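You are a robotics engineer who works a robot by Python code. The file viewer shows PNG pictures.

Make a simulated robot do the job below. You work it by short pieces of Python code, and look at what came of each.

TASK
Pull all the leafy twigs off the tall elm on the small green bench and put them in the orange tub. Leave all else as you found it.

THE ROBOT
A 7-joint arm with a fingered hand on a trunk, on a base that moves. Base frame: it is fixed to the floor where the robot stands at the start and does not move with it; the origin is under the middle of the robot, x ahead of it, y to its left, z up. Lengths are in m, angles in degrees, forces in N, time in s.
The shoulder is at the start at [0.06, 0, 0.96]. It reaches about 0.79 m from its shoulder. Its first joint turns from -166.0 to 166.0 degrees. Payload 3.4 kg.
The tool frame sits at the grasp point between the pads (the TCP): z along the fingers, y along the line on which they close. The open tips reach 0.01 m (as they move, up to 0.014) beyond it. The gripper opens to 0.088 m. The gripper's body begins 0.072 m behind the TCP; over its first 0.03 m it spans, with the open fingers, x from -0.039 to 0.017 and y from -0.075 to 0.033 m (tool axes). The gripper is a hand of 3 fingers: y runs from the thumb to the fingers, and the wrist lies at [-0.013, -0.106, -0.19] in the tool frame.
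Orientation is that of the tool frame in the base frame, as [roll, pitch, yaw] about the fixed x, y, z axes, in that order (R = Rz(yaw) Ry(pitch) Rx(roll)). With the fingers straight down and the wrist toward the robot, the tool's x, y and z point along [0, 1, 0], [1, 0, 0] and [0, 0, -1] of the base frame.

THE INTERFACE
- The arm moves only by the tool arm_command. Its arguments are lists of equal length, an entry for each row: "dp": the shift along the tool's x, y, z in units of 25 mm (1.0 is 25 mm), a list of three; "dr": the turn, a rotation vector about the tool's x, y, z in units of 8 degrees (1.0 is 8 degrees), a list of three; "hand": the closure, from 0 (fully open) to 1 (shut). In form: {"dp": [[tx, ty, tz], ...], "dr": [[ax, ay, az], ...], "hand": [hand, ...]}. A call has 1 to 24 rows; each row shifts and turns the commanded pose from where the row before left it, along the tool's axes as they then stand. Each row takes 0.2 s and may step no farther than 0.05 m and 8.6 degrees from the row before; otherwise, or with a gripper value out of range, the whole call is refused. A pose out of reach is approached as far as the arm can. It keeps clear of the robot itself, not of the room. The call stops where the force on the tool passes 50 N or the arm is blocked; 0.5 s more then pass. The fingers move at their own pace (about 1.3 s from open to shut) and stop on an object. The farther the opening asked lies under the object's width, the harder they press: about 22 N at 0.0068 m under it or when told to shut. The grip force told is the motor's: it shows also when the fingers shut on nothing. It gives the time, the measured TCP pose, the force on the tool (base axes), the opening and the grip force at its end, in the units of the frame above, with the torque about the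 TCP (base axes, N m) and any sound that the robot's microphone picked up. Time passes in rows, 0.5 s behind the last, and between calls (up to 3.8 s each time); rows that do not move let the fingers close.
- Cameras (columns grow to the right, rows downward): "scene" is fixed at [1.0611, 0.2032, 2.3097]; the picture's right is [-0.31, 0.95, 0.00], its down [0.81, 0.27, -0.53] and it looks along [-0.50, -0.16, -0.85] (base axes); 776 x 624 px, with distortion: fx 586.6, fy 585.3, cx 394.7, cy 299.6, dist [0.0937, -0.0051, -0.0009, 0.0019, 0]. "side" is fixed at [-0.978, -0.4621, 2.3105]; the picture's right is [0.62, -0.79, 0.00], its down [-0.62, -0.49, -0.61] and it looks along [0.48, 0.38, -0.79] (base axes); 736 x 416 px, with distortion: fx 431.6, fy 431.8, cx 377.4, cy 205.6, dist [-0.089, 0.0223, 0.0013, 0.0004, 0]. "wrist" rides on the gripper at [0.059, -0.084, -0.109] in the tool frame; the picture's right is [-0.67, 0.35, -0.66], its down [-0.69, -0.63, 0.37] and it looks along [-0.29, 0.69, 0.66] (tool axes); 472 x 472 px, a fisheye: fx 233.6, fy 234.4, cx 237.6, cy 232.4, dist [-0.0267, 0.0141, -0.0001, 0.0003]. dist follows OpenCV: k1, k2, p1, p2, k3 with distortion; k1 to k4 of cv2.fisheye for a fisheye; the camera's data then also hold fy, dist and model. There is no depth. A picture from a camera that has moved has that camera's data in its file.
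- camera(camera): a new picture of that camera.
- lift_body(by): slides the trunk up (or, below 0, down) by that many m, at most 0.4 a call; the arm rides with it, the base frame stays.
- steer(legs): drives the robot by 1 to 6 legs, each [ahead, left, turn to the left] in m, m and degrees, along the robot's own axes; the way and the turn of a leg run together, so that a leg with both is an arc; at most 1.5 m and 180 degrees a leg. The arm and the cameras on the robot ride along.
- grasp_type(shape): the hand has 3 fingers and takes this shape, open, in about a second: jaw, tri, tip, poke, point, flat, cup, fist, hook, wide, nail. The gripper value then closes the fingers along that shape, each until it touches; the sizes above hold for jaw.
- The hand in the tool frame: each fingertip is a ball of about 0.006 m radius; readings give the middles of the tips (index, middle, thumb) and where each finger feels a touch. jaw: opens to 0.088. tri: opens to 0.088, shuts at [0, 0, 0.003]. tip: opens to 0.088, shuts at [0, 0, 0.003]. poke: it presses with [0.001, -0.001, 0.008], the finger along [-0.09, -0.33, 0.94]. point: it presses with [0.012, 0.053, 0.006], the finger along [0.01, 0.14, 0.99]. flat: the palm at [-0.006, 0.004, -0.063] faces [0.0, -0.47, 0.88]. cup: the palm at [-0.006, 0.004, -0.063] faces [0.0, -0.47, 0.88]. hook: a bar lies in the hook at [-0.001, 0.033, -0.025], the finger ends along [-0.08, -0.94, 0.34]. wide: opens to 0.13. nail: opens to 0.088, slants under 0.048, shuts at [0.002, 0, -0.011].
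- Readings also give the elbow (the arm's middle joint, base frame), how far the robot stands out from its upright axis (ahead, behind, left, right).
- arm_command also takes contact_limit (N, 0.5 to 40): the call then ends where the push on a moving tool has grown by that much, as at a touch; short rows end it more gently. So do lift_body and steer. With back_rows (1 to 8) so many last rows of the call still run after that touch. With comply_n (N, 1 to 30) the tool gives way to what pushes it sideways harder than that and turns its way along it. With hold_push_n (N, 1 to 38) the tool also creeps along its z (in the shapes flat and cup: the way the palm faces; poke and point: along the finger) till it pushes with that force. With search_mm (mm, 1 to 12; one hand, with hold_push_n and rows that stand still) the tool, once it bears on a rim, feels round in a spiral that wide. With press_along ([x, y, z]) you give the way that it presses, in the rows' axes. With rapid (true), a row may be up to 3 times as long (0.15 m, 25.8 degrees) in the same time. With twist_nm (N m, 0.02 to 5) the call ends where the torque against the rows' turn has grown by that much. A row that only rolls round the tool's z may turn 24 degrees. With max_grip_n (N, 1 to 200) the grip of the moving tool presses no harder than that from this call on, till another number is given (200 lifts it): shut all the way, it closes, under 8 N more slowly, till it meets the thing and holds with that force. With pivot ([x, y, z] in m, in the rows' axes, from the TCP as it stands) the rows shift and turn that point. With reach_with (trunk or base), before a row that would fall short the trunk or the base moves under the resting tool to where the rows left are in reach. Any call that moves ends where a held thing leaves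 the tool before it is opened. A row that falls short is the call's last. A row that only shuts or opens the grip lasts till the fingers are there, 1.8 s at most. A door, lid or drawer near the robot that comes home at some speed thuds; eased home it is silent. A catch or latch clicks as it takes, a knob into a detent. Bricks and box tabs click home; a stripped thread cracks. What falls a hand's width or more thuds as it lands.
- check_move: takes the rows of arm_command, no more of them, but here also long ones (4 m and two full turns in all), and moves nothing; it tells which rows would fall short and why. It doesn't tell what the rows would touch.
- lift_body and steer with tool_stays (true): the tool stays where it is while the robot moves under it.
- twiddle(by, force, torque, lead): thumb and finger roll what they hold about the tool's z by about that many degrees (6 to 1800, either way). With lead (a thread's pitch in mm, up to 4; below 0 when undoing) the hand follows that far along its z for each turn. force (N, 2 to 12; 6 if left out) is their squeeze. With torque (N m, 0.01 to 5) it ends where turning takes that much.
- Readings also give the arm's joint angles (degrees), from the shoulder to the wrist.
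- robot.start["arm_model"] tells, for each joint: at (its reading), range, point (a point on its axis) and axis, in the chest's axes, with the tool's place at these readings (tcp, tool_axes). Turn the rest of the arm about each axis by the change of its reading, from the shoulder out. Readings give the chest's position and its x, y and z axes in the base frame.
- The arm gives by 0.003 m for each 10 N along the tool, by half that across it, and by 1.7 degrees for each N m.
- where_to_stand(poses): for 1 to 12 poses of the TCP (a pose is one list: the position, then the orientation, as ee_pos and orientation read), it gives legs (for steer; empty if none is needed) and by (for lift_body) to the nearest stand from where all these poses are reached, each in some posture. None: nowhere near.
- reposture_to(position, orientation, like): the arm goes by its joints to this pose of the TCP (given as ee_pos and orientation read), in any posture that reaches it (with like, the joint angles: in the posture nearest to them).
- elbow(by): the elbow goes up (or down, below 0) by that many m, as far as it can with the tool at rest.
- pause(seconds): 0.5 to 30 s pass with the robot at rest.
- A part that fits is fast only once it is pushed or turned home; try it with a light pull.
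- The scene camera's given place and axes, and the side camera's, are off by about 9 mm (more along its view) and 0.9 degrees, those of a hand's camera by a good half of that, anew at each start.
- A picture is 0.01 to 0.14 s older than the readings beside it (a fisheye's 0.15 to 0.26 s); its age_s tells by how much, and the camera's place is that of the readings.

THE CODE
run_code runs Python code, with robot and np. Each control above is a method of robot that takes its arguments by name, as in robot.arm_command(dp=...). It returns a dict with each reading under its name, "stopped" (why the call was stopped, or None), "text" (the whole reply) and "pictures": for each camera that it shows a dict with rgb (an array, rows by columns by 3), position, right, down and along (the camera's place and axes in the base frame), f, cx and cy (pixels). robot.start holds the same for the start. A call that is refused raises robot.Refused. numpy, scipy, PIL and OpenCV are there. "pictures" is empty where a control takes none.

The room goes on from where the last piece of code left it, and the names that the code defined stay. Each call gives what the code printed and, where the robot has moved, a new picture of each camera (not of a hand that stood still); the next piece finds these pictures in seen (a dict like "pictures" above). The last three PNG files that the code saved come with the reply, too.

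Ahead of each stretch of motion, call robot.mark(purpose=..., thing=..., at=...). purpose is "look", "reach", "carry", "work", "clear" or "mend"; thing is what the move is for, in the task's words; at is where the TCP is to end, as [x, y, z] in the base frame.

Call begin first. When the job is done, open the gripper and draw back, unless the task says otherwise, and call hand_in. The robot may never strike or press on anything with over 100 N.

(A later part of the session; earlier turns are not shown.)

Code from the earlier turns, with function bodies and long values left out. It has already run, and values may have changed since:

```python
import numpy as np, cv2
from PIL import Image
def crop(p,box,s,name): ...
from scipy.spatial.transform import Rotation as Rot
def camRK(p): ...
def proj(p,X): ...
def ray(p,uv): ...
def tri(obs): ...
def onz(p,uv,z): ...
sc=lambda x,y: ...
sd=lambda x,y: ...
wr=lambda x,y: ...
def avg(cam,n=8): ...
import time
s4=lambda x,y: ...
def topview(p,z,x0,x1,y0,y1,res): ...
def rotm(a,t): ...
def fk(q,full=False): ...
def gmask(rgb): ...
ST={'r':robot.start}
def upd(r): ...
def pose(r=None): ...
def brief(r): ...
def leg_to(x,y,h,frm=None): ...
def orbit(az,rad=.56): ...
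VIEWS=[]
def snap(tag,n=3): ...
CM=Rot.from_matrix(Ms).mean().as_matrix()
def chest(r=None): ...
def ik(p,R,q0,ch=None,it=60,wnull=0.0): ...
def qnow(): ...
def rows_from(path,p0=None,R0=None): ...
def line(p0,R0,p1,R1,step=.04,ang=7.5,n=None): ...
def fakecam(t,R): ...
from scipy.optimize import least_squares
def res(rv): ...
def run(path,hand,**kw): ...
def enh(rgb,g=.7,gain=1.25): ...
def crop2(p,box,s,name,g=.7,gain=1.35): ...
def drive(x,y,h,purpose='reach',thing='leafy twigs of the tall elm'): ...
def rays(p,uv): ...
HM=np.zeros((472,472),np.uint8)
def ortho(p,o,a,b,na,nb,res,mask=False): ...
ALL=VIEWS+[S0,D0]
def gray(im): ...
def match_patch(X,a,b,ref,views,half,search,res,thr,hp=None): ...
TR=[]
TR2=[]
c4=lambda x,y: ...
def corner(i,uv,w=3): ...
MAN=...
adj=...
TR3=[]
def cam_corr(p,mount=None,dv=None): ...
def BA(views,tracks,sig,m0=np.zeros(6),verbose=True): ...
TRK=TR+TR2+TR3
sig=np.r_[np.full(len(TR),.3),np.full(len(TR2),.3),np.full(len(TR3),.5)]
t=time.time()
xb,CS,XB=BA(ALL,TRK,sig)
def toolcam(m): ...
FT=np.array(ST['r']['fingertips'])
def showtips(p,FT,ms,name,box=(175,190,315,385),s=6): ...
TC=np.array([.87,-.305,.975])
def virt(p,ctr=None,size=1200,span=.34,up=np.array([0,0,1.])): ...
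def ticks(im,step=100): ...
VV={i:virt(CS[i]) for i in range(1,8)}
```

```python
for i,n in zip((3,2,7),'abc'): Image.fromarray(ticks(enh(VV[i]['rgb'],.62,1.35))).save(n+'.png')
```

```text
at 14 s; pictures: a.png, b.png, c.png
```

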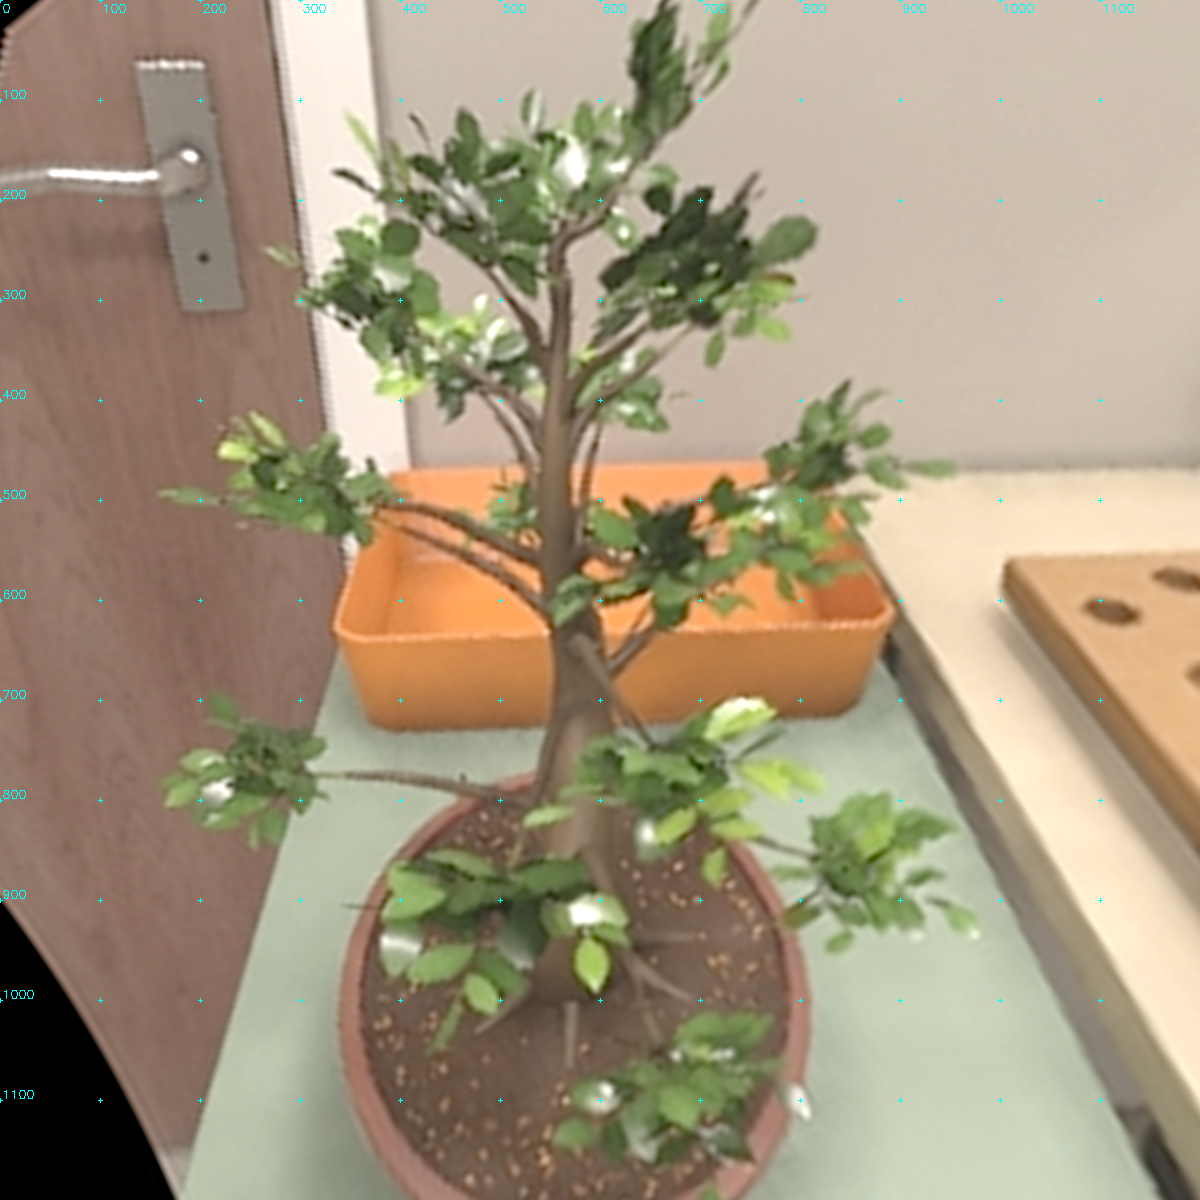

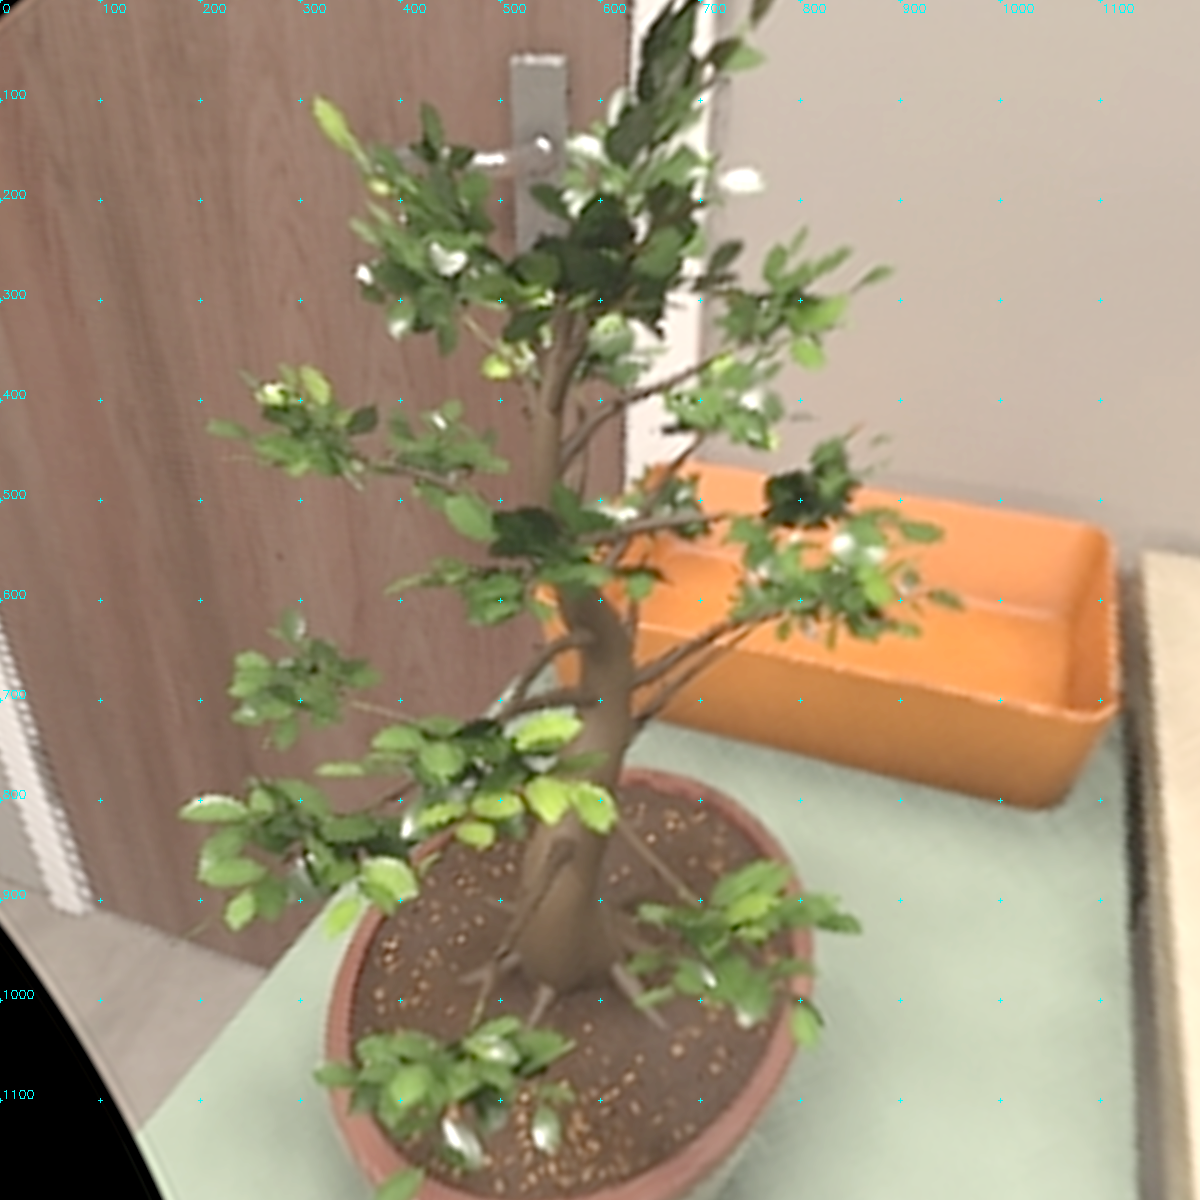

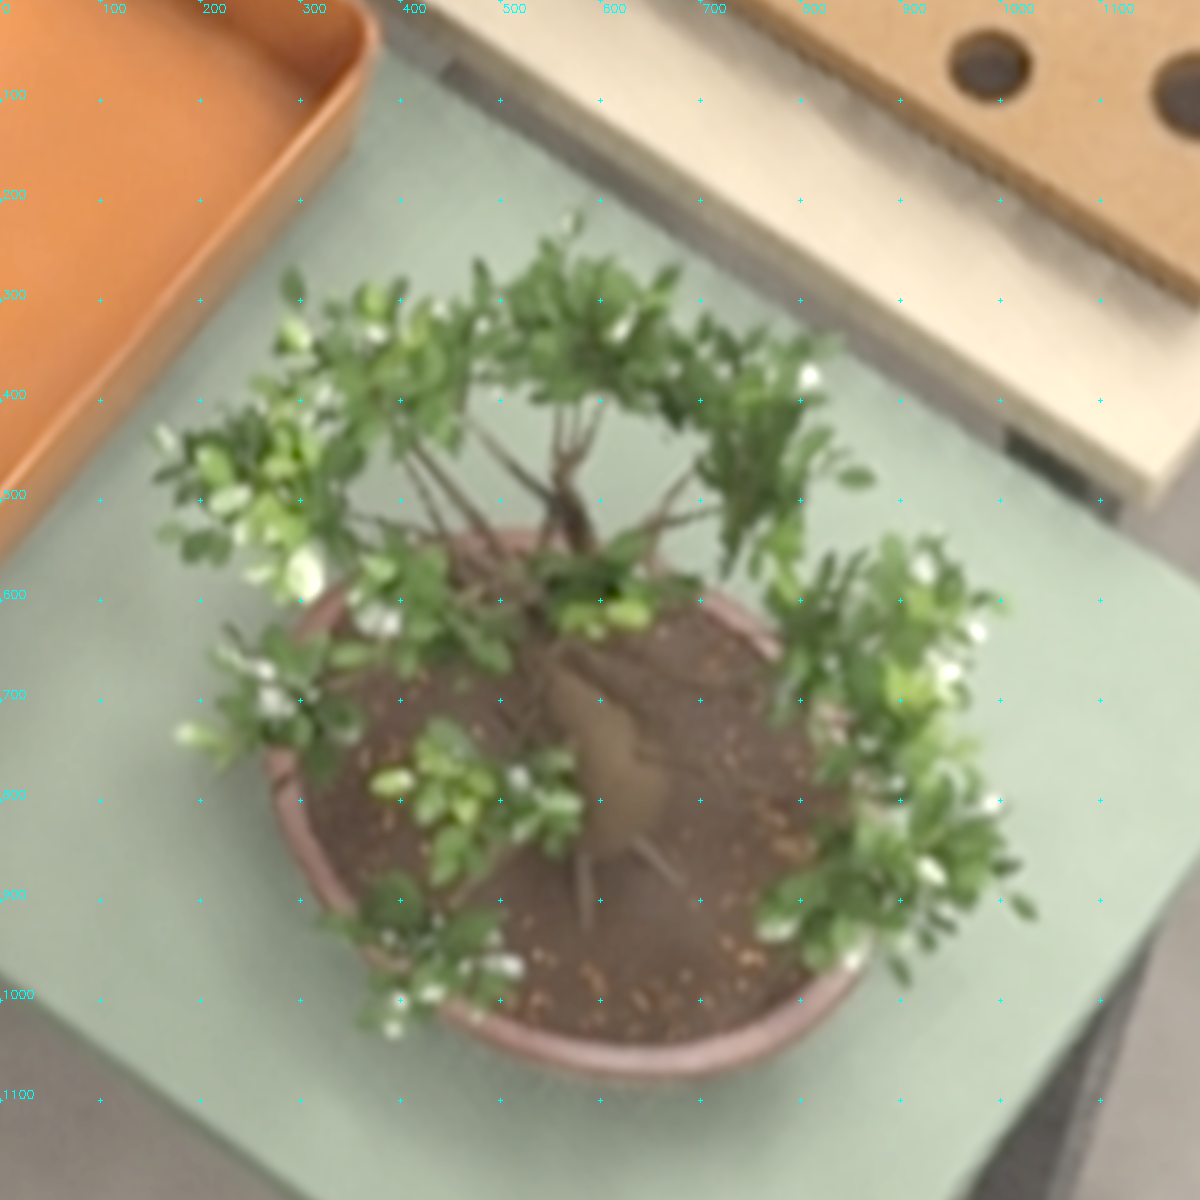

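```python
from scipy import ndimage as ndi
def leafmask(rgb):
    a=rgb.astype(float); r,g,b=a[...,0],a[...,1],a[...,2]
    m=((g-b)/(g+6)>0.27)&(g>r*1.04)
    m|=(g>r*1.02)&(g<55)&(g>b*1.1)
    return m
res=.003
gx=np.arange(.72,1.02,res);gy=np.arange(-.46,-.15,res);gz=np.arange(.85,1.17,res)
GG=np.stack(np.meshgrid(gx,gy,gz,indexing='ij'),-1); Gf=GG.reshape(-1,3)
def samp(img,uv): return ndi.map_coordinates(img,[uv[:,1],uv[:,0]],order=1,mode='constant')
sc_=[]
for i in range(0,9):
    p=CS[i]; m=leafmask(p['rgb']).astype(np.uint8); m=cv2.morphologyEx(m,cv2.MORPH_CLOSE,np.ones((3,3) if i in(0,1,7,8) else (5,5),np.uint8))
    d=np.linalg.norm(p['position']-TC); s=.005*p['f']/d
    m=cv2.GaussianBlur(m.astype(np.float32),(0,0),s)
    if p['model']=='fisheye': m[HM==0]=.7
    sc_.append(samp(m,proj(p,Gf)))
sc_=np.array(sc_); vol=np.exp(np.log(sc_+.02).mean(0)).reshape(GG.shape[:3])
vs=ndi.gaussian_filter(vol**2,2.0)
mx=(ndi.maximum_filter(vs,7)==vs)&(vs>.15)
CL=GG[mx]; val=vs[mx]; o=np.argsort(CL[:,2]); CL=CL[o]; val=val[o]
for k,(c,v) in enumerate(zip(CL,val)): print(k,c,round(v,2),'az %.0f r %.3f'%(np.degrees(np.arctan2(c[1]+.31,c[0]-.87)),np.hypot(c[1]+.31,c[0]-.87)))
def overlay(i,cl=None,curves=None,vv=None):
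    v=vv or VV[i]; im=enh(v['rgb'],.62,1.35).copy()
    if cl is not None:
        for k,c in (cl.items() if isinstance(cl,dict) else enumerate(cl)):
            u=proj(v,c)[0].astype(int); cv2.circle(im,tuple(u.tolist()),5,(255,0,0),-1); cv2.putText(im,str(k),(int(u[0])+6,int(u[1])),0,.9,(255,0,255),2)
    if curves:
        for k,c in curves.items():
            u=proj(v,c).astype(np.int32); cv2.polylines(im,[u],False,(0,255,255),1,cv2.LINE_AA)
            m=u[len(u)*2//3]; cv2.putText(im,str(k),(int(m[0]),int(m[1])-6),0,.7,(0,0,255),2)
    return im
def two(a,b,name,s=.75):
    im=np.hstack([a,b]); Image.fromarray(cv2.resize(im,None,fx=s,fy=s,interpolation=cv2.INTER_AREA)).save(name)
two(overlay(2,CL),overlay(3,CL),'a.png');two(overlay(4,CL),overlay(5,CL),'b.png');two(overlay(6,CL),overlay(7,CL),'c.png')
```

```text
0 [ 0.798 -0.211  0.922] 0.5 az 126 r 0.122
1 [ 0.906 -0.415  0.922] 0.39 az -71 r 0.111
2 [ 0.948 -0.241  0.925] 0.67 az 41 r 0.104
3 [ 0.78  -0.28   0.937] 0.74 az 162 r 0.095
4 [ 0.951 -0.388  0.949] 0.26 az -44 r 0.112
5 [ 0.84  -0.202  0.961] 0.76 az 106 r 0.112
6 [ 0.846 -0.385  0.967] 0.37 az -108 r 0.079
7 [ 0.81  -0.232  0.988] 0.81 az 128 r 0.098
8 [ 0.96  -0.301  0.991] 0.43 az 6 r 0.090
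9 [ 0.915 -0.388  1.006] 0.61 az -60 r 0.090
10 [ 0.927 -0.247  1.021] 0.57 az 48 r 0.085
11 [ 0.813 -0.331  1.021] 0.41 az -160 r 0.061
12 [ 0.825 -0.253  1.024] 0.38 az 128 r 0.073
13 [ 0.942 -0.349  1.027] 0.43 az -28 r 0.082
14 [ 0.858 -0.358  1.051] 0.68 az -104 r 0.049
15 [ 0.927 -0.286  1.06 ] 0.63 az 23 r 0.062
16 [ 0.906 -0.34   1.078] 0.78 az -40 r 0.047
17 [ 0.837 -0.271  1.078] 0.47 az 130 r 0.051
18 [ 0.882 -0.268  1.084] 0.65 az 74 r 0.044
19 [ 0.87  -0.325  1.099] 0.6 az -90 r 0.015
at 14 s; pictures: a.png, b.png, c.png
```

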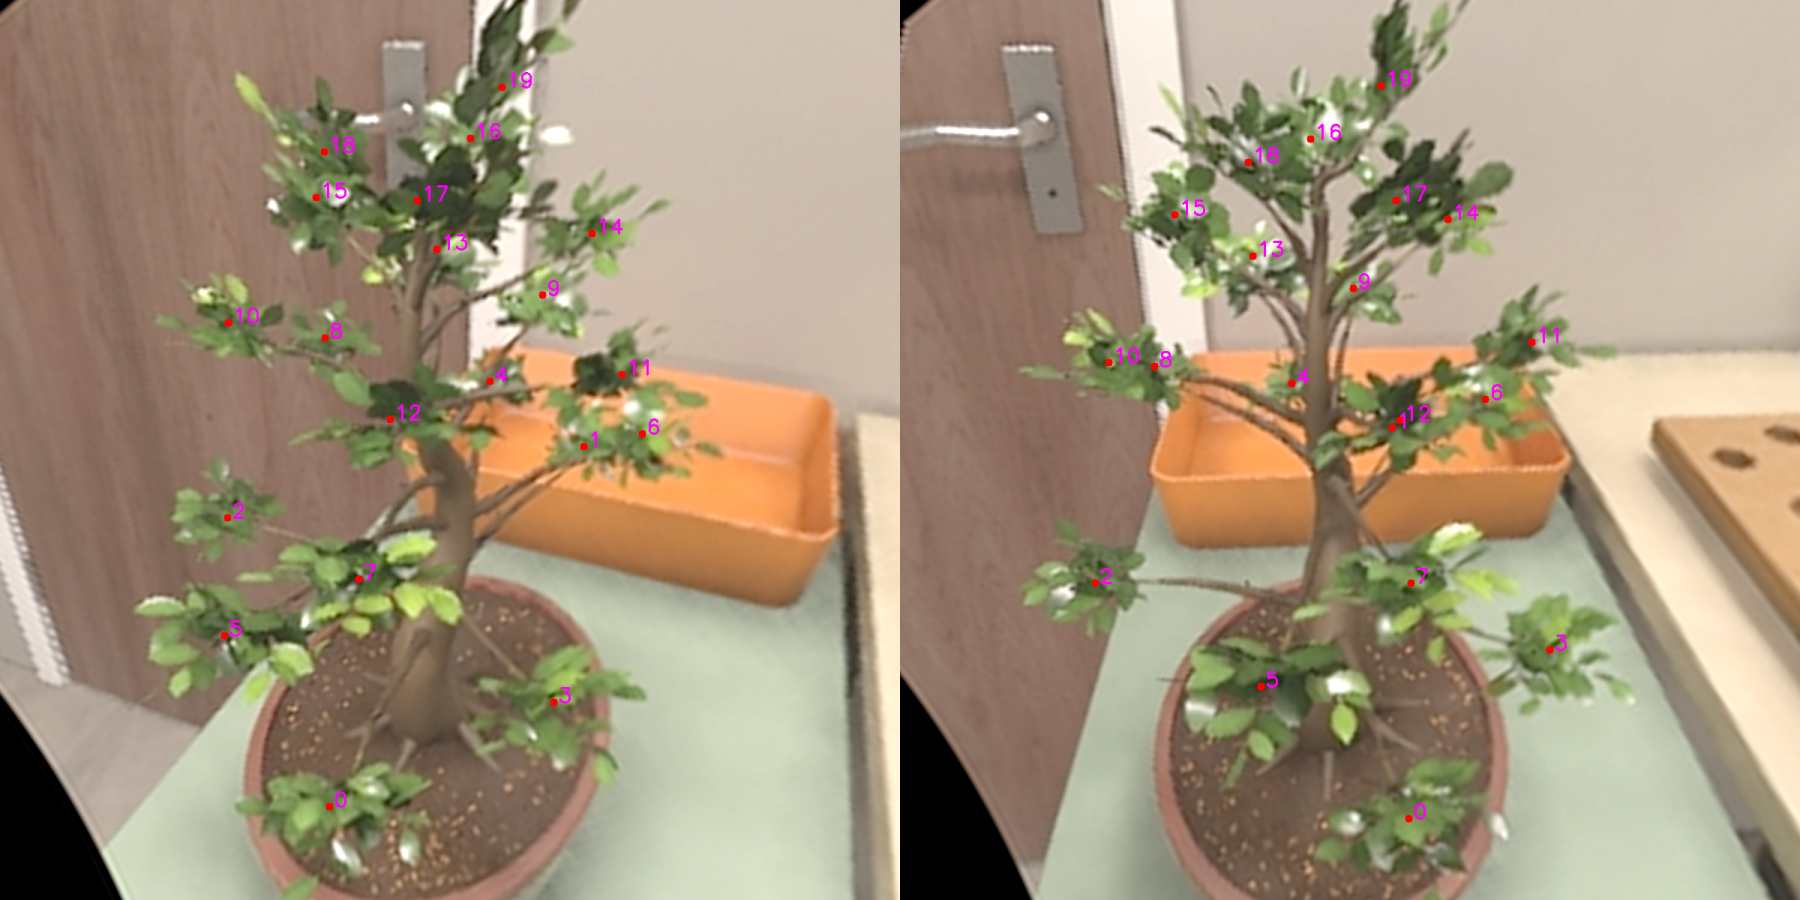

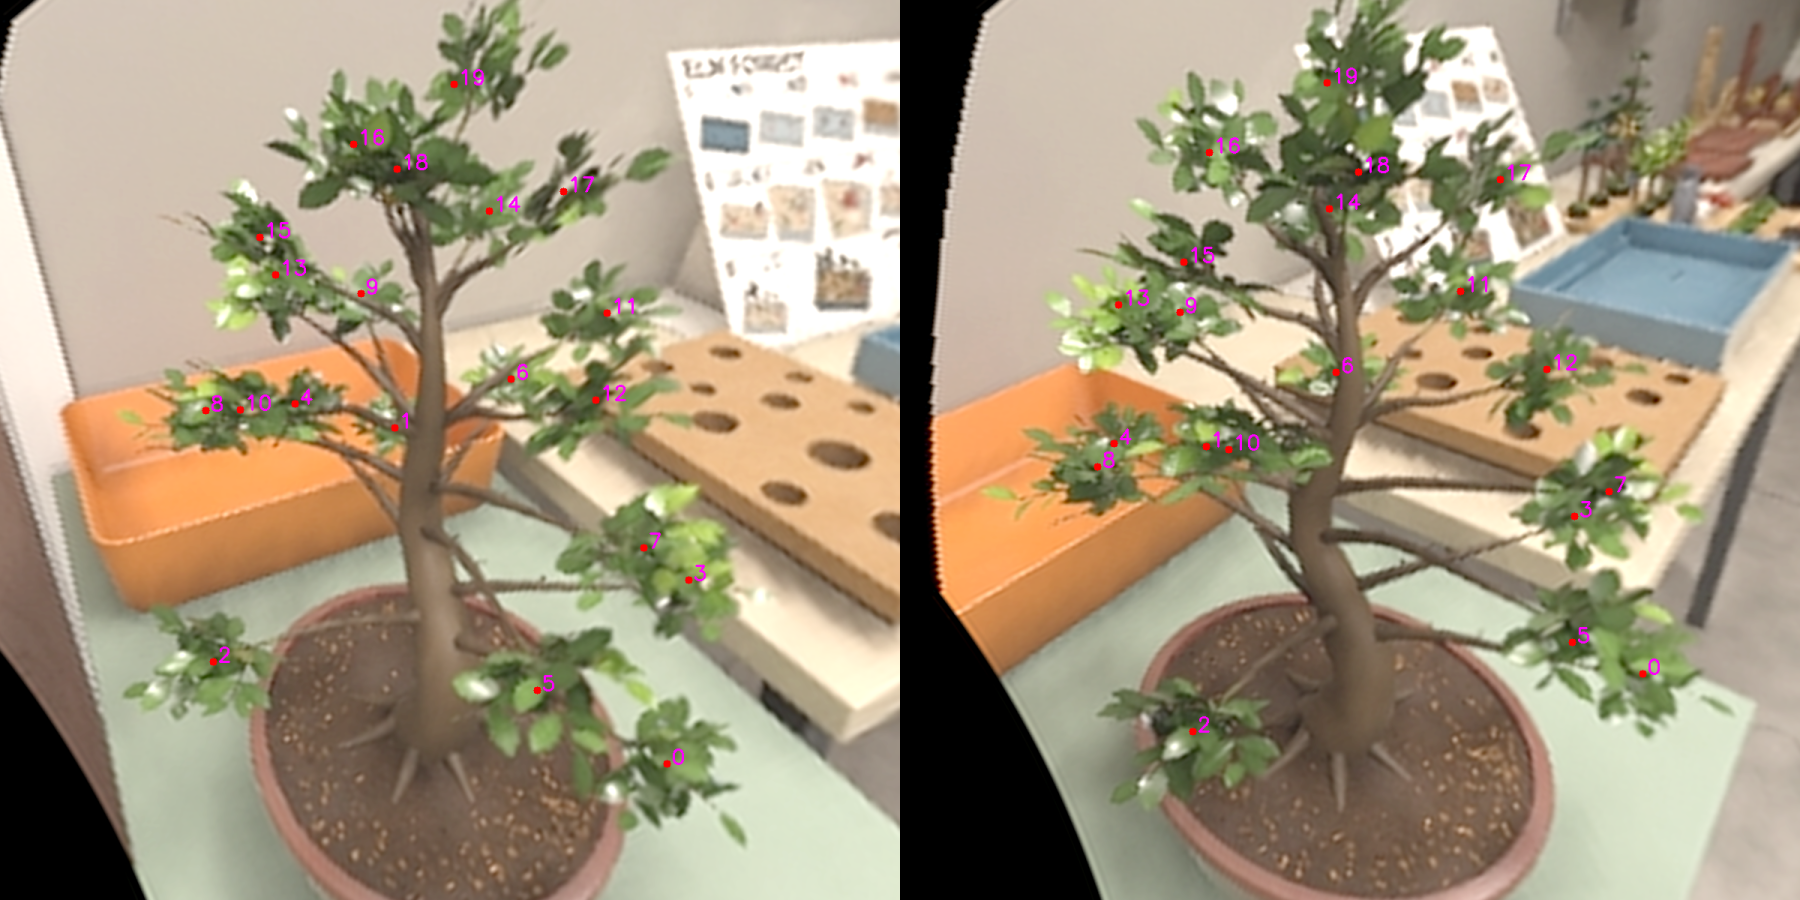

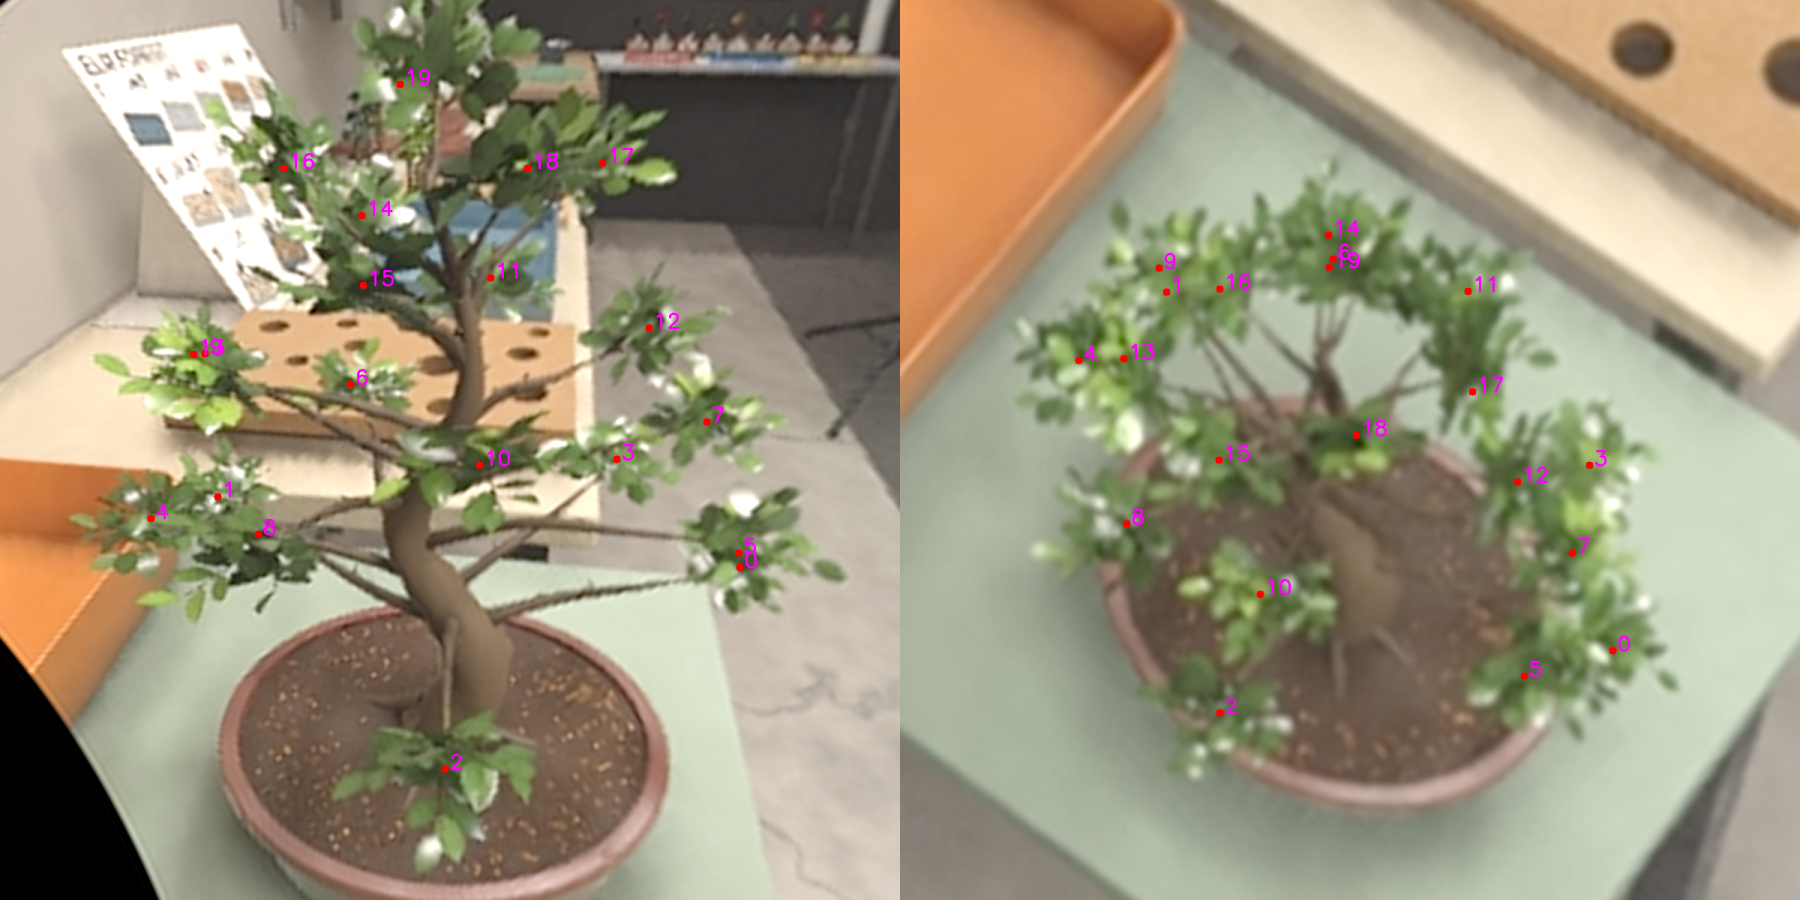

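```python
from scipy.interpolate import CubicSpline
def segdist(P,C):
    A=C[:-1];B=C[1:];d=B-A
    t=np.clip(((P[:,None]-A)*d).sum(-1)/((d*d).sum(-1)+1e-12),0,1); Q=A+t[...,None]*d; D=np.linalg.norm(P[:,None]-Q,axis=-1); j=D.argmin(1); i=np.arange(len(P))
    v=P-Q[i,j]; sg=np.sign(d[j,0]*v[:,1]-d[j,1]*v[:,0])
    return D[i,j]*np.where(sg==0,1,sg),j+t[i,j]
TRP={2:[(570,940),(565,860),(590,780),(607,700),(605,640),(575,580),(550,480),(550,400),(562,330)],
3:[(580,950),(580,850),(582,740),(580,640),(560,560),(555,450),(558,340),(558,270)],
4:[(585,960),(590,870),(575,760),(560,670),(570,570),(575,470),(570,370),(560,300)],
5:[(600,960),(615,870),(585,790),(550,720),(555,640),(592,560),(598,480),(592,400),(582,330)],
6:[(615,950),(640,870),(605,805),(550,740),(540,680),(600,570),(625,520),(625,440),(610,360),(590,300)]}
zk=np.linspace(.82,1.075,11); zz=np.linspace(.82,1.075,100)
def trunkc(x): return np.c_[CubicSpline(zk,x.reshape(-1,2))(zz),zz]
def f(x):
    C=trunkc(x); r=[segdist(np.array(p,float),proj(VV[i],C))[0]/4 for i,p in TRP.items()]
    return np.concatenate(r+[np.diff(x.reshape(-1,2),2,axis=0).ravel()/.02])
s=least_squares(f,np.tile([.87,-.305],11),x_scale=.01); TRUNK=trunkc(s.x); print(np.c_[s.x.reshape(-1,2),zk],np.abs(s.fun).max())
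OBS={
0:{6:[(660,825),(720,803),(800,787),(915,773)],5:[(637,843),(720,847),(805,861)],4:[(612,852),(650,870)],2:[(568,848),(520,925),(490,980),(476,1025)],3:[(588,850),(655,1035)]},
2:{6:[(603,830),(597,900),(597,970)],5:[(578,828),(520,858),(470,893),(432,932)],4:[(555,820),(480,828),(400,843),(360,857)],3:[(535,802),(460,787),(390,777),(325,775)],2:[(420,722),(352,703)]},
3:{6:[(620,775),(715,702),(800,636)],5:[(612,782),(720,750),(858,708)],4:[(610,785),(720,781),(835,782)],3:[(760,840),(810,853)],2:[(615,822),(690,898)]},
5:{6:[(570,722),(690,697),(800,705),(915,716)],5:[(565,713),(650,718),(720,745),(845,810)],4:[(568,710),(600,722),(650,790),(690,850)],3:[(565,710),(540,790),(515,860)],2:[(580,698),(510,712),(400,795),(360,812)]},
7:{5:[(582,652),(660,642),(760,648),(850,653)],4:[(580,652),(640,658),(720,686),(780,710)],3:[(578,642),(615,690),(645,738)],2:[(585,638),(555,645),(505,700)]},
1:{6:[(560,815),(490,782),(425,742)],5:[(548,795),(510,750),(478,700)],2:[(638,720),(690,670),(745,630)]},
6:{6:[(505,660),(500,610),(495,570)],2:[(635,685),(700,640),(770,612)],4:[(590,640),(620,600),(645,575)],3:[(612,675),(660,625)]},
4:{6:[(528,757),(450,735),(385,712)],5:[(522,722),(460,680),(405,655)],4:[(532,700),(495,650),(460,610)],2:[(630,660),(635,600)]},
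8:{6:[(512,672),(460,672),(400,700)],5:[(522,655),(460,635)],4:[(537,635),(480,607),(420,588)],3:[(545,610),(480,565),(380,517)]},
10:{4:[(548,572),(490,552),(440,543)],3:[(540,562),(460,520),(390,505)],2:[(420,478),(375,463)]},
13:{6:[(585,568),(480,540),(345,517)],4:[(550,555),(480,480),(400,418)],3:[(530,470),(505,420),(480,392)],2:[(578,490),(585,420)]},
9:{6:[(530,608),(450,570),(360,527)],4:[(530,540),(510,480),(495,430)],3:[(580,540),(590,470),(600,420)],2:[(615,560),(660,490),(700,435)]},
11:{5:[(622,540),(660,480),(712,432)],4:[(597,555),(650,510),(735,463)],2:[(590,540),(660,522),(740,515)]},
12:{6:[(640,548),(690,517),(790,482)],5:[(615,555),(680,535),(805,515)],4:[(600,555),(650,550),(710,555)]},
14:{2:[(565,465),(600,415),(660,385),(720,358)],3:[(572,440),(600,400),(690,330)],4:[(592,385),(625,325)],5:[(578,465),(562,420),(555,370)]},
15:{5:[(575,445),(530,425),(470,408)],4:[(558,460),(520,420),(440,375)],3:[(540,432),(505,395),(460,362)],6:[(615,485),(575,440),(520,405)]},
16:{5:[(578,370),(535,335),(490,300)],6:[(612,395),(570,355)],4:[(555,340),(530,285)],7:[(560,510),(510,465),(470,420)]},
17:{5:[(610,405),(640,360),(725,300)],4:[(585,405),(620,365),(680,330)],3:[(570,395),(600,360),(650,325)],6:[(638,400),(660,345),(715,295)]},
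18:{3:[(548,355),(520,310),(485,265)],6:[(620,360),(640,315),(665,280)],5:[(582,335),(565,285),(555,255)]},
19:{3:[(558,260),(565,235),(600,212),(635,165)],6:[(575,255),(578,220),(585,130)],4:[(605,190),(625,150)]},
}
CLU={k:CL[k].copy() for k in range(20)}
CLU[19]=np.array([.864,-.317,1.11])
tt=np.linspace(0,1,41)[:,None]
def bez(P): return (1-tt)**3*P[0]+3*tt*(1-tt)**2*P[1]+3*tt**2*(1-tt)*P[2]+tt**3*P[3]
def fit(k,extra=()):
    c=CLU[k]; j=np.argmin(np.abs(TRUNK[:,2]-(c[2]-.04))); b=TRUNK[j]
    def f(x):
        P=x.reshape(4,3); C=bez(P); r=[segdist(np.array(p,float),proj(VV[i],C))[0]/(6 if i==7 else 3) for i,p in OBS[k].items()]
        r.append(segdist3(P[0],TRUNK)/.002); r.append((P[3]-c)/.005)
        ch=P[3]-P[0]; L=np.linalg.norm(ch); u=ch/L
        r.append([((P[1]-P[0])@u-L/3)/.002,((P[2]-P[0])@u-2*L/3)/.002])
        r.append((P[0]-2*P[1]+P[2])/.012); r.append((P[1]-2*P[2]+P[3])/.006)
        return np.concatenate(r)
    s=least_squares(f,np.linspace(b,c,4).ravel(),x_scale=.01,loss='soft_l1')
    n=sum(len(p) for p in OBS[k].values())
    return bez(s.x.reshape(4,3)),s.fun[:n]*3
def segdist3(p,C):
    A=C[:-1];d=C[1:]-A;t=np.clip(((p-A)*d).sum(1)/(d*d).sum(1),0,1);Q=A+t[:,None]*d;return (p-Q)[np.linalg.norm(p-Q,axis=1).argmin()]
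CUR={}
for k in range(20):
    CUR[k],e=fit(k); C=CUR[k]; d=C[-1]-C[0]; d0=C[6]-C[0]
    ang=lambda d:(round(np.degrees(np.arctan2(d[1],d[0]))),round(np.degrees(np.arcsin(d[2]/np.linalg.norm(d)))))
    print(k,C[0],C[-1],'L %.3f'%np.linalg.norm(d),ang(d),ang(d0),ang(C[30]-C[20]),'err',np.abs(e).max().round(1))
cu=dict(CUR);cu['T']=TRUNK
two(overlay(2,None,cu),overlay(3,None,cu),'a.png',.8);two(overlay(4,None,cu),overlay(5,None,cu),'b.png',.8);two(overlay(6,None,cu),overlay(7,None,cu),'c.png',.8)
```

```text
[[ 0.8843 -0.2949  0.82  ]
 [ 0.8714 -0.2929  0.8455]
 [ 0.8706 -0.2872  0.871 ]
 [ 0.872  -0.298   0.8965]
 [ 0.8811 -0.3137  0.922 ]
 [ 0.8829 -0.3169  0.9475]
 [ 0.8808 -0.3054  0.973 ]
 [ 0.876  -0.2947  0.9985]
 [ 0.8755 -0.292   1.024 ]
 [ 0.8769 -0.2969  1.0495]
 [ 0.8827 -0.3037  1.075 ]] 1.3754048604631508
0 [ 0.8698 -0.2946  0.8896] [ 0.7978 -0.2112  0.9174] L 0.114 (131, 14) (131, 26) (131, 10) err 4.4
1 [ 0.8718 -0.2933  0.8895] [ 0.9014 -0.4143  0.9221] L 0.129 (-76, 15) (-59, 20) (-82, 13) err 1.3
2 [ 0.8727 -0.2989  0.8972] [ 0.9467 -0.2405  0.9267] L 0.099 (38, 17) (32, 26) (40, 15) err 3.6
3 [ 0.8757 -0.3038  0.9066] [ 0.7804 -0.2786  0.9364] L 0.103 (165, 17) (155, 24) (168, 14) err 2.5
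4 [ 0.8777 -0.3094  0.913 ] [ 0.9522 -0.3858  0.9498] L 0.113 (-46, 19) (-53, 23) (-43, 18) err 8.4
5 [ 0.8813 -0.316   0.928 ] [ 0.8374 -0.2049  0.9613] L 0.124 (112, 16) (110, 37) (112, 7) err 8.5
6 [ 0.8822 -0.3152  0.924 ] [ 0.8432 -0.3759  0.9676] L 0.084 (-123, 31) (-102, 34) (-130, 29) err 6.4
7 [ 0.8833 -0.3153  0.9504] [ 0.8116 -0.2311  0.9869] L 0.116 (130, 18) (120, 33) (133, 13) err 4.3
8 [ 0.883  -0.3169  0.9485] [ 0.9596 -0.2989  0.9885] L 0.088 (13, 27) (6, 40) (15, 22) err 4.4
9 [ 0.8801 -0.3076  0.9701] [ 0.9145 -0.389   1.0038] L 0.095 (-67, 21) (-64, 19) (-68, 22) err 3.5
10 [ 0.8792 -0.3004  0.9818] [ 0.9237 -0.2452  1.0205] L 0.081 (51, 29) (55, 46) (50, 23) err 3.2
11 [ 0.8735 -0.2947  0.9917] [ 0.8123 -0.33    1.0178] L 0.075 (-150, 20) (-146, 32) (-151, 16) err 3.3
12 [ 0.8769 -0.2967  0.9921] [ 0.8251 -0.2522  1.0203] L 0.074 (139, 22) (150, 26) (136, 21) err 5.8
13 [ 0.8786 -0.2968  0.9902] [ 0.9443 -0.3473  1.0198] L 0.088 (-38, 20) (-50, 19) (-33, 20) err 5.8
14 [ 0.8755 -0.2923  1.0125] [ 0.86   -0.3582  1.0454] L 0.075 (-103, 26) (-78, 36) (-111, 21) err 6.0
15 [ 0.8753 -0.2946  1.0156] [ 0.9239 -0.2823  1.0559] L 0.064 (14, 39) (-12, 54) (21, 32) err 12.4
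16 [ 0.8755 -0.2949  1.0398] [ 0.9055 -0.3425  1.0721] L 0.065 (-58, 30) (-66, 34) (-55, 28) err 7.5
17 [ 0.8751 -0.2914  1.0341] [ 0.8335 -0.2748  1.0703] L 0.058 (158, 39) (-167, 53) (150, 31) err 4.6
18 [ 0.8767 -0.295   1.0431] [ 0.8951 -0.2641  1.0811] L 0.052 (59, 47) (63, 65) (59, 40) err 13.1
19 [ 0.8811 -0.3031  1.0687] [ 0.8582 -0.3186  1.1076] L 0.048 (-146, 55) (-143, 43) (-148, 58) err 10.4
at 14 s; pictures: a.png, b.png, c.png
```

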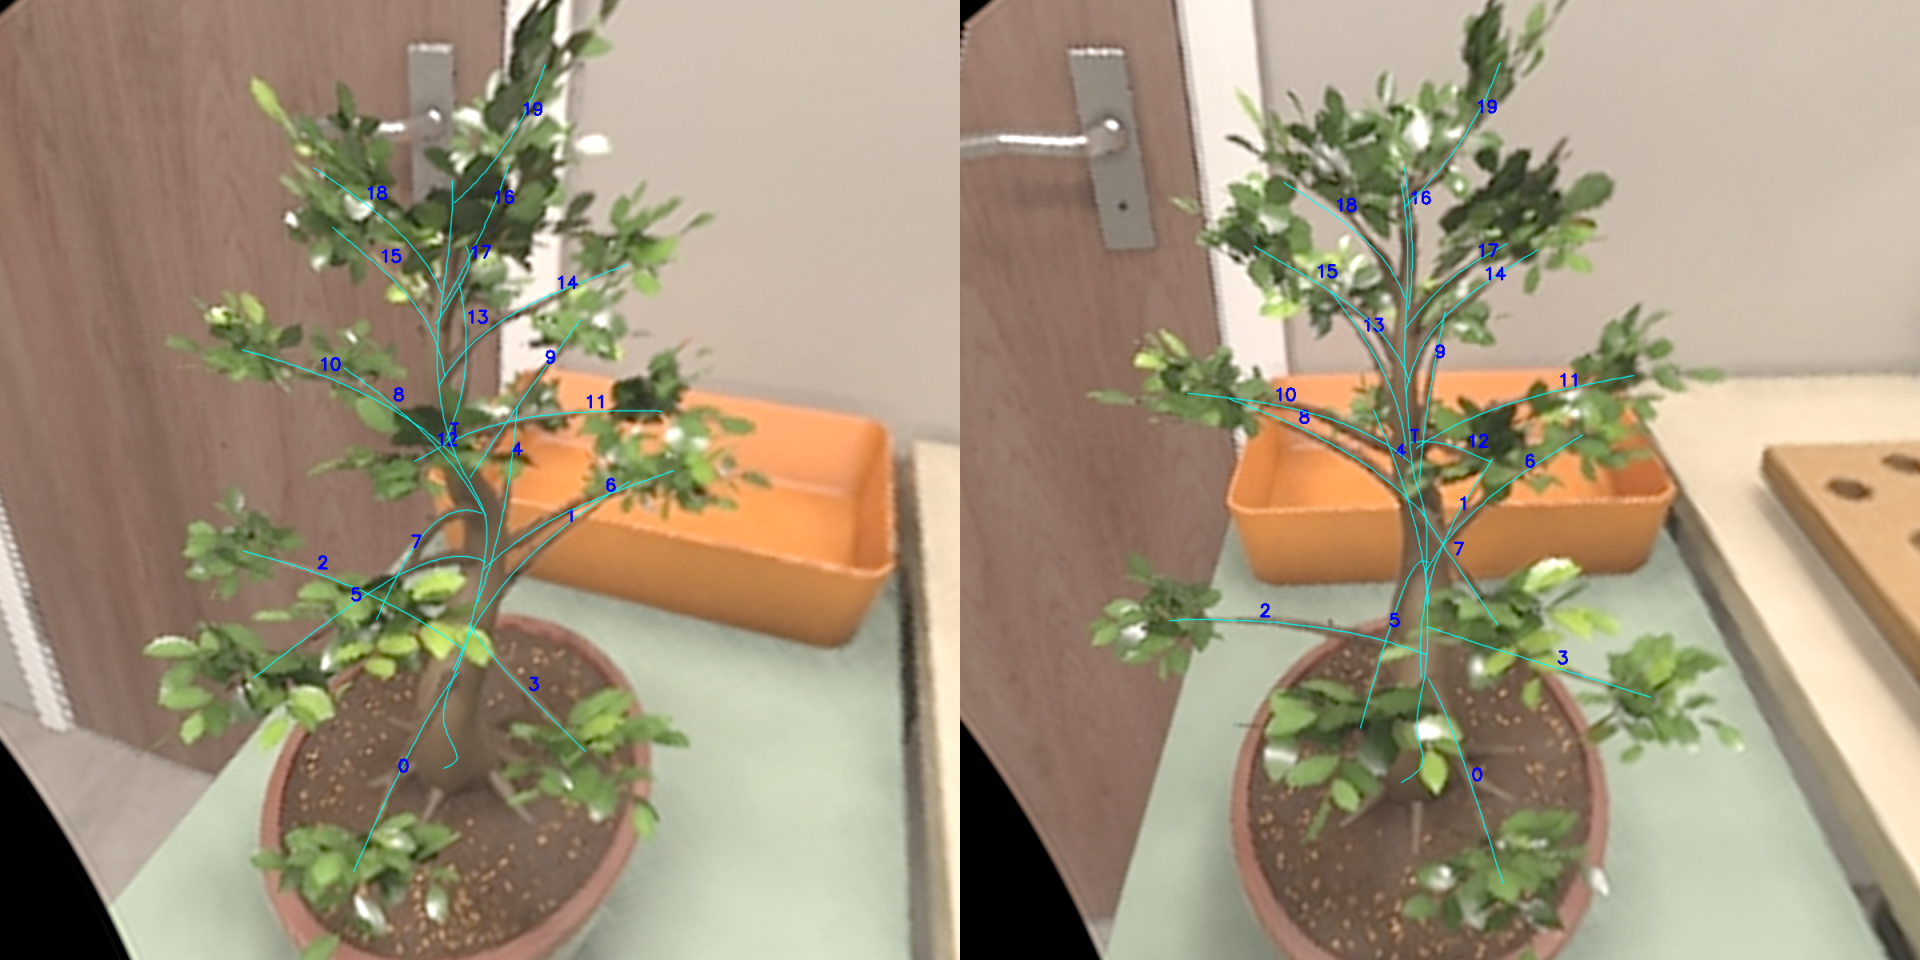

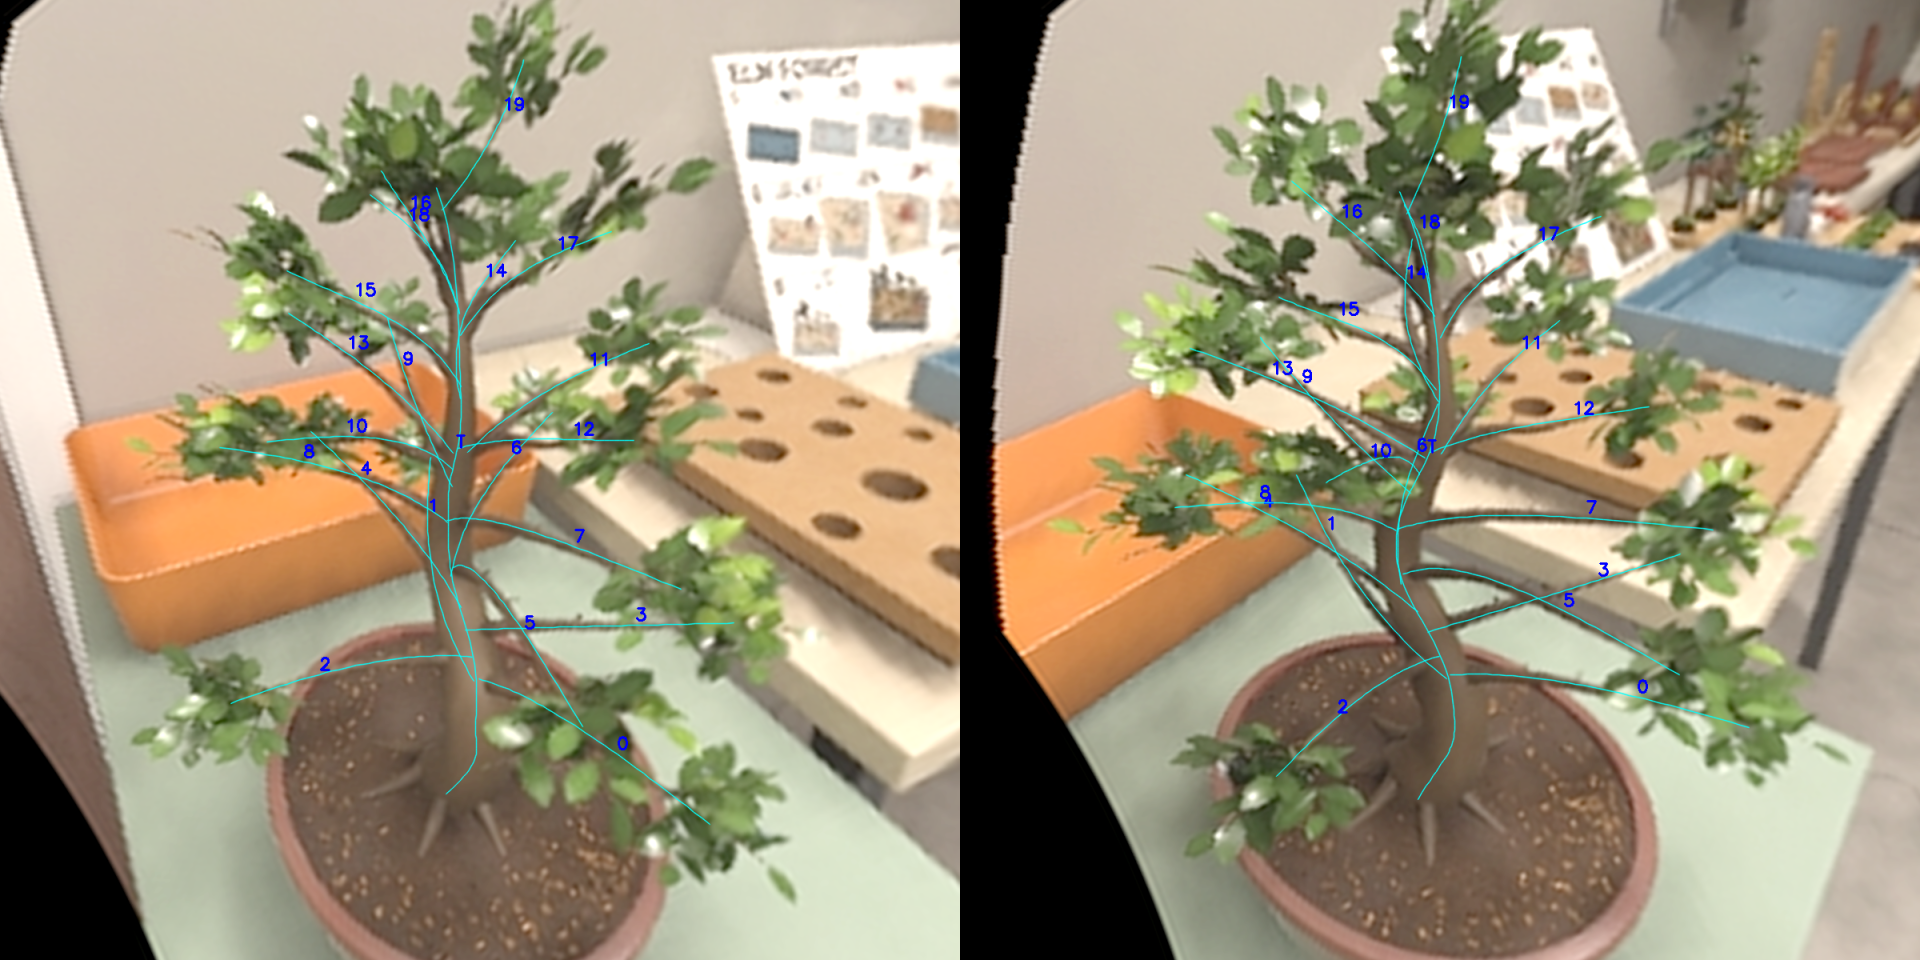

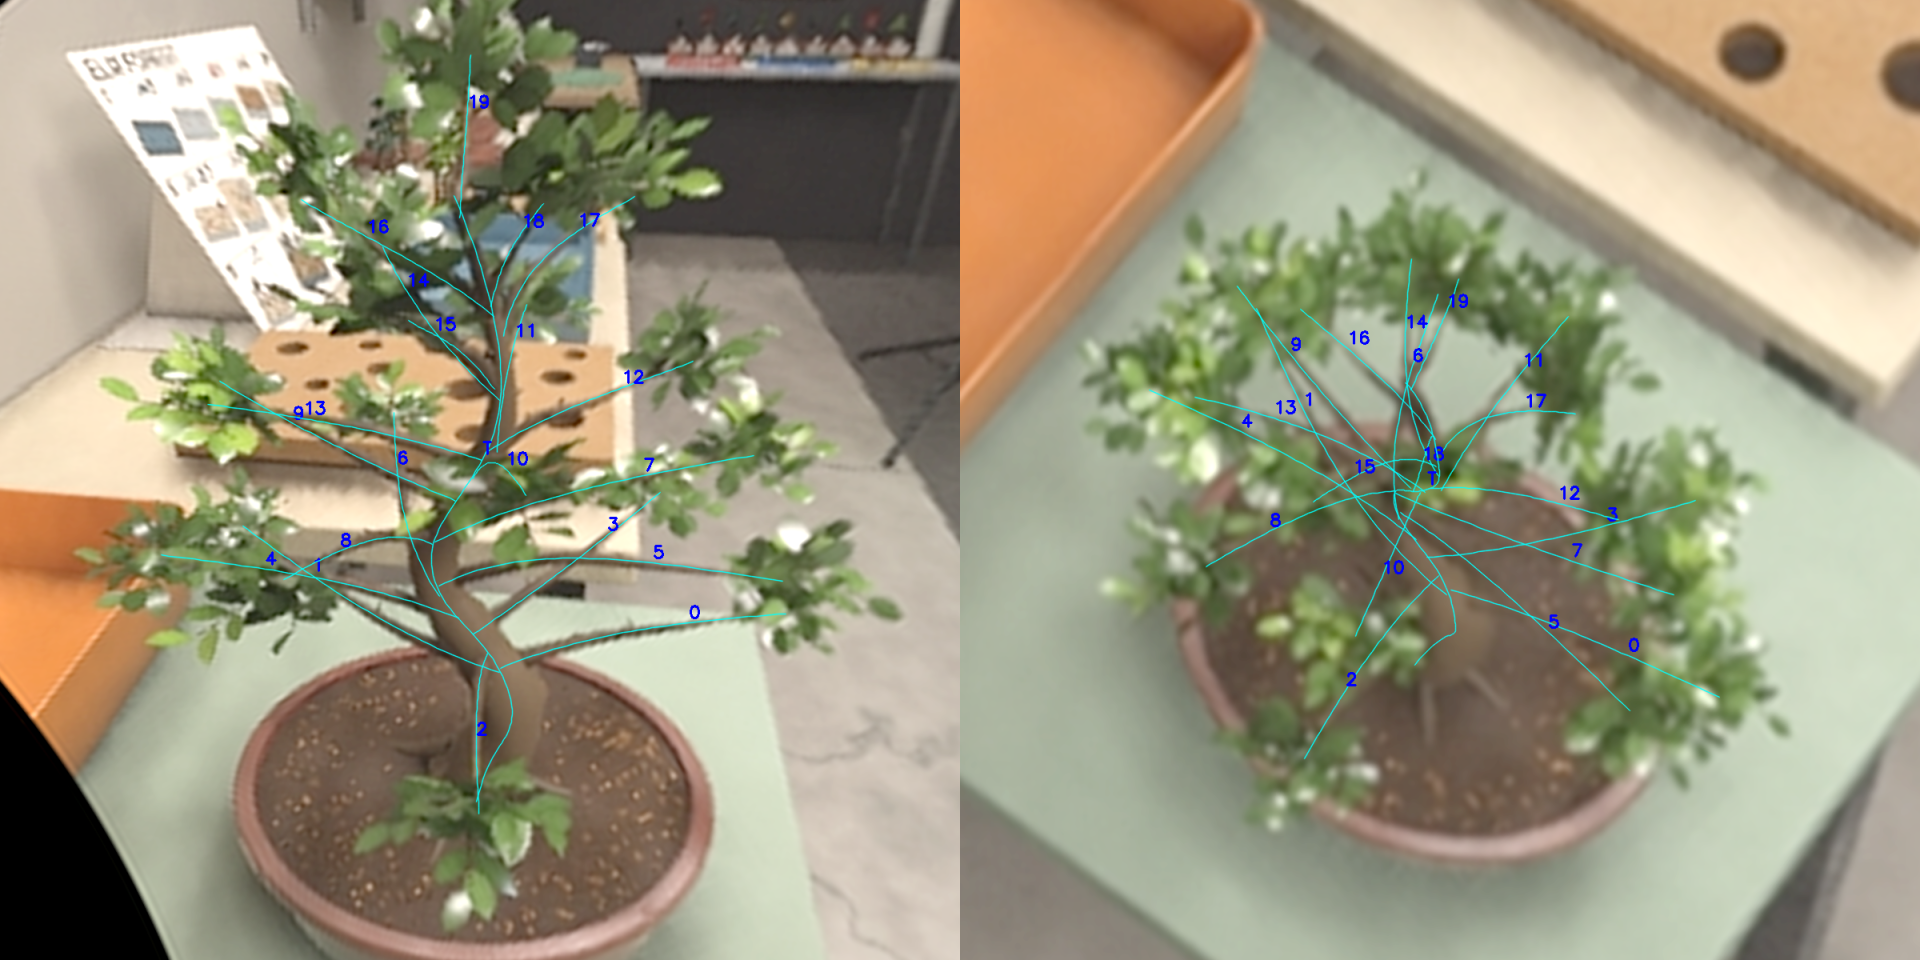

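```python
def twigviews(k,views,span=.13,size=480,ctr=None,draw=False):
    out=[]
    for p in views:
        v=virt(p,CUR[k][26] if ctr is None else ctr,size,span); im=enh(v['rgb'],.6,1.4).copy()
        if draw:
            for u in proj(v,CUR[k][::4]): cv2.circle(im,(int(u[0]),int(u[1])),1,(0,255,255),-1)
        out.append(im)
    return out
Image.fromarray(np.vstack([np.hstack(twigviews(k,[CS[i] for i in (3,4,5,6)])) for k in (2,0,5)])).save('a.png')
Image.fromarray(np.vstack([np.hstack(twigviews(k,[CS[i] for i in (3,4,5,6)],.1)) for k in (19,15,12)])).save('b.png')
```

```text
at 14 s; pictures: a.png, b.png
```

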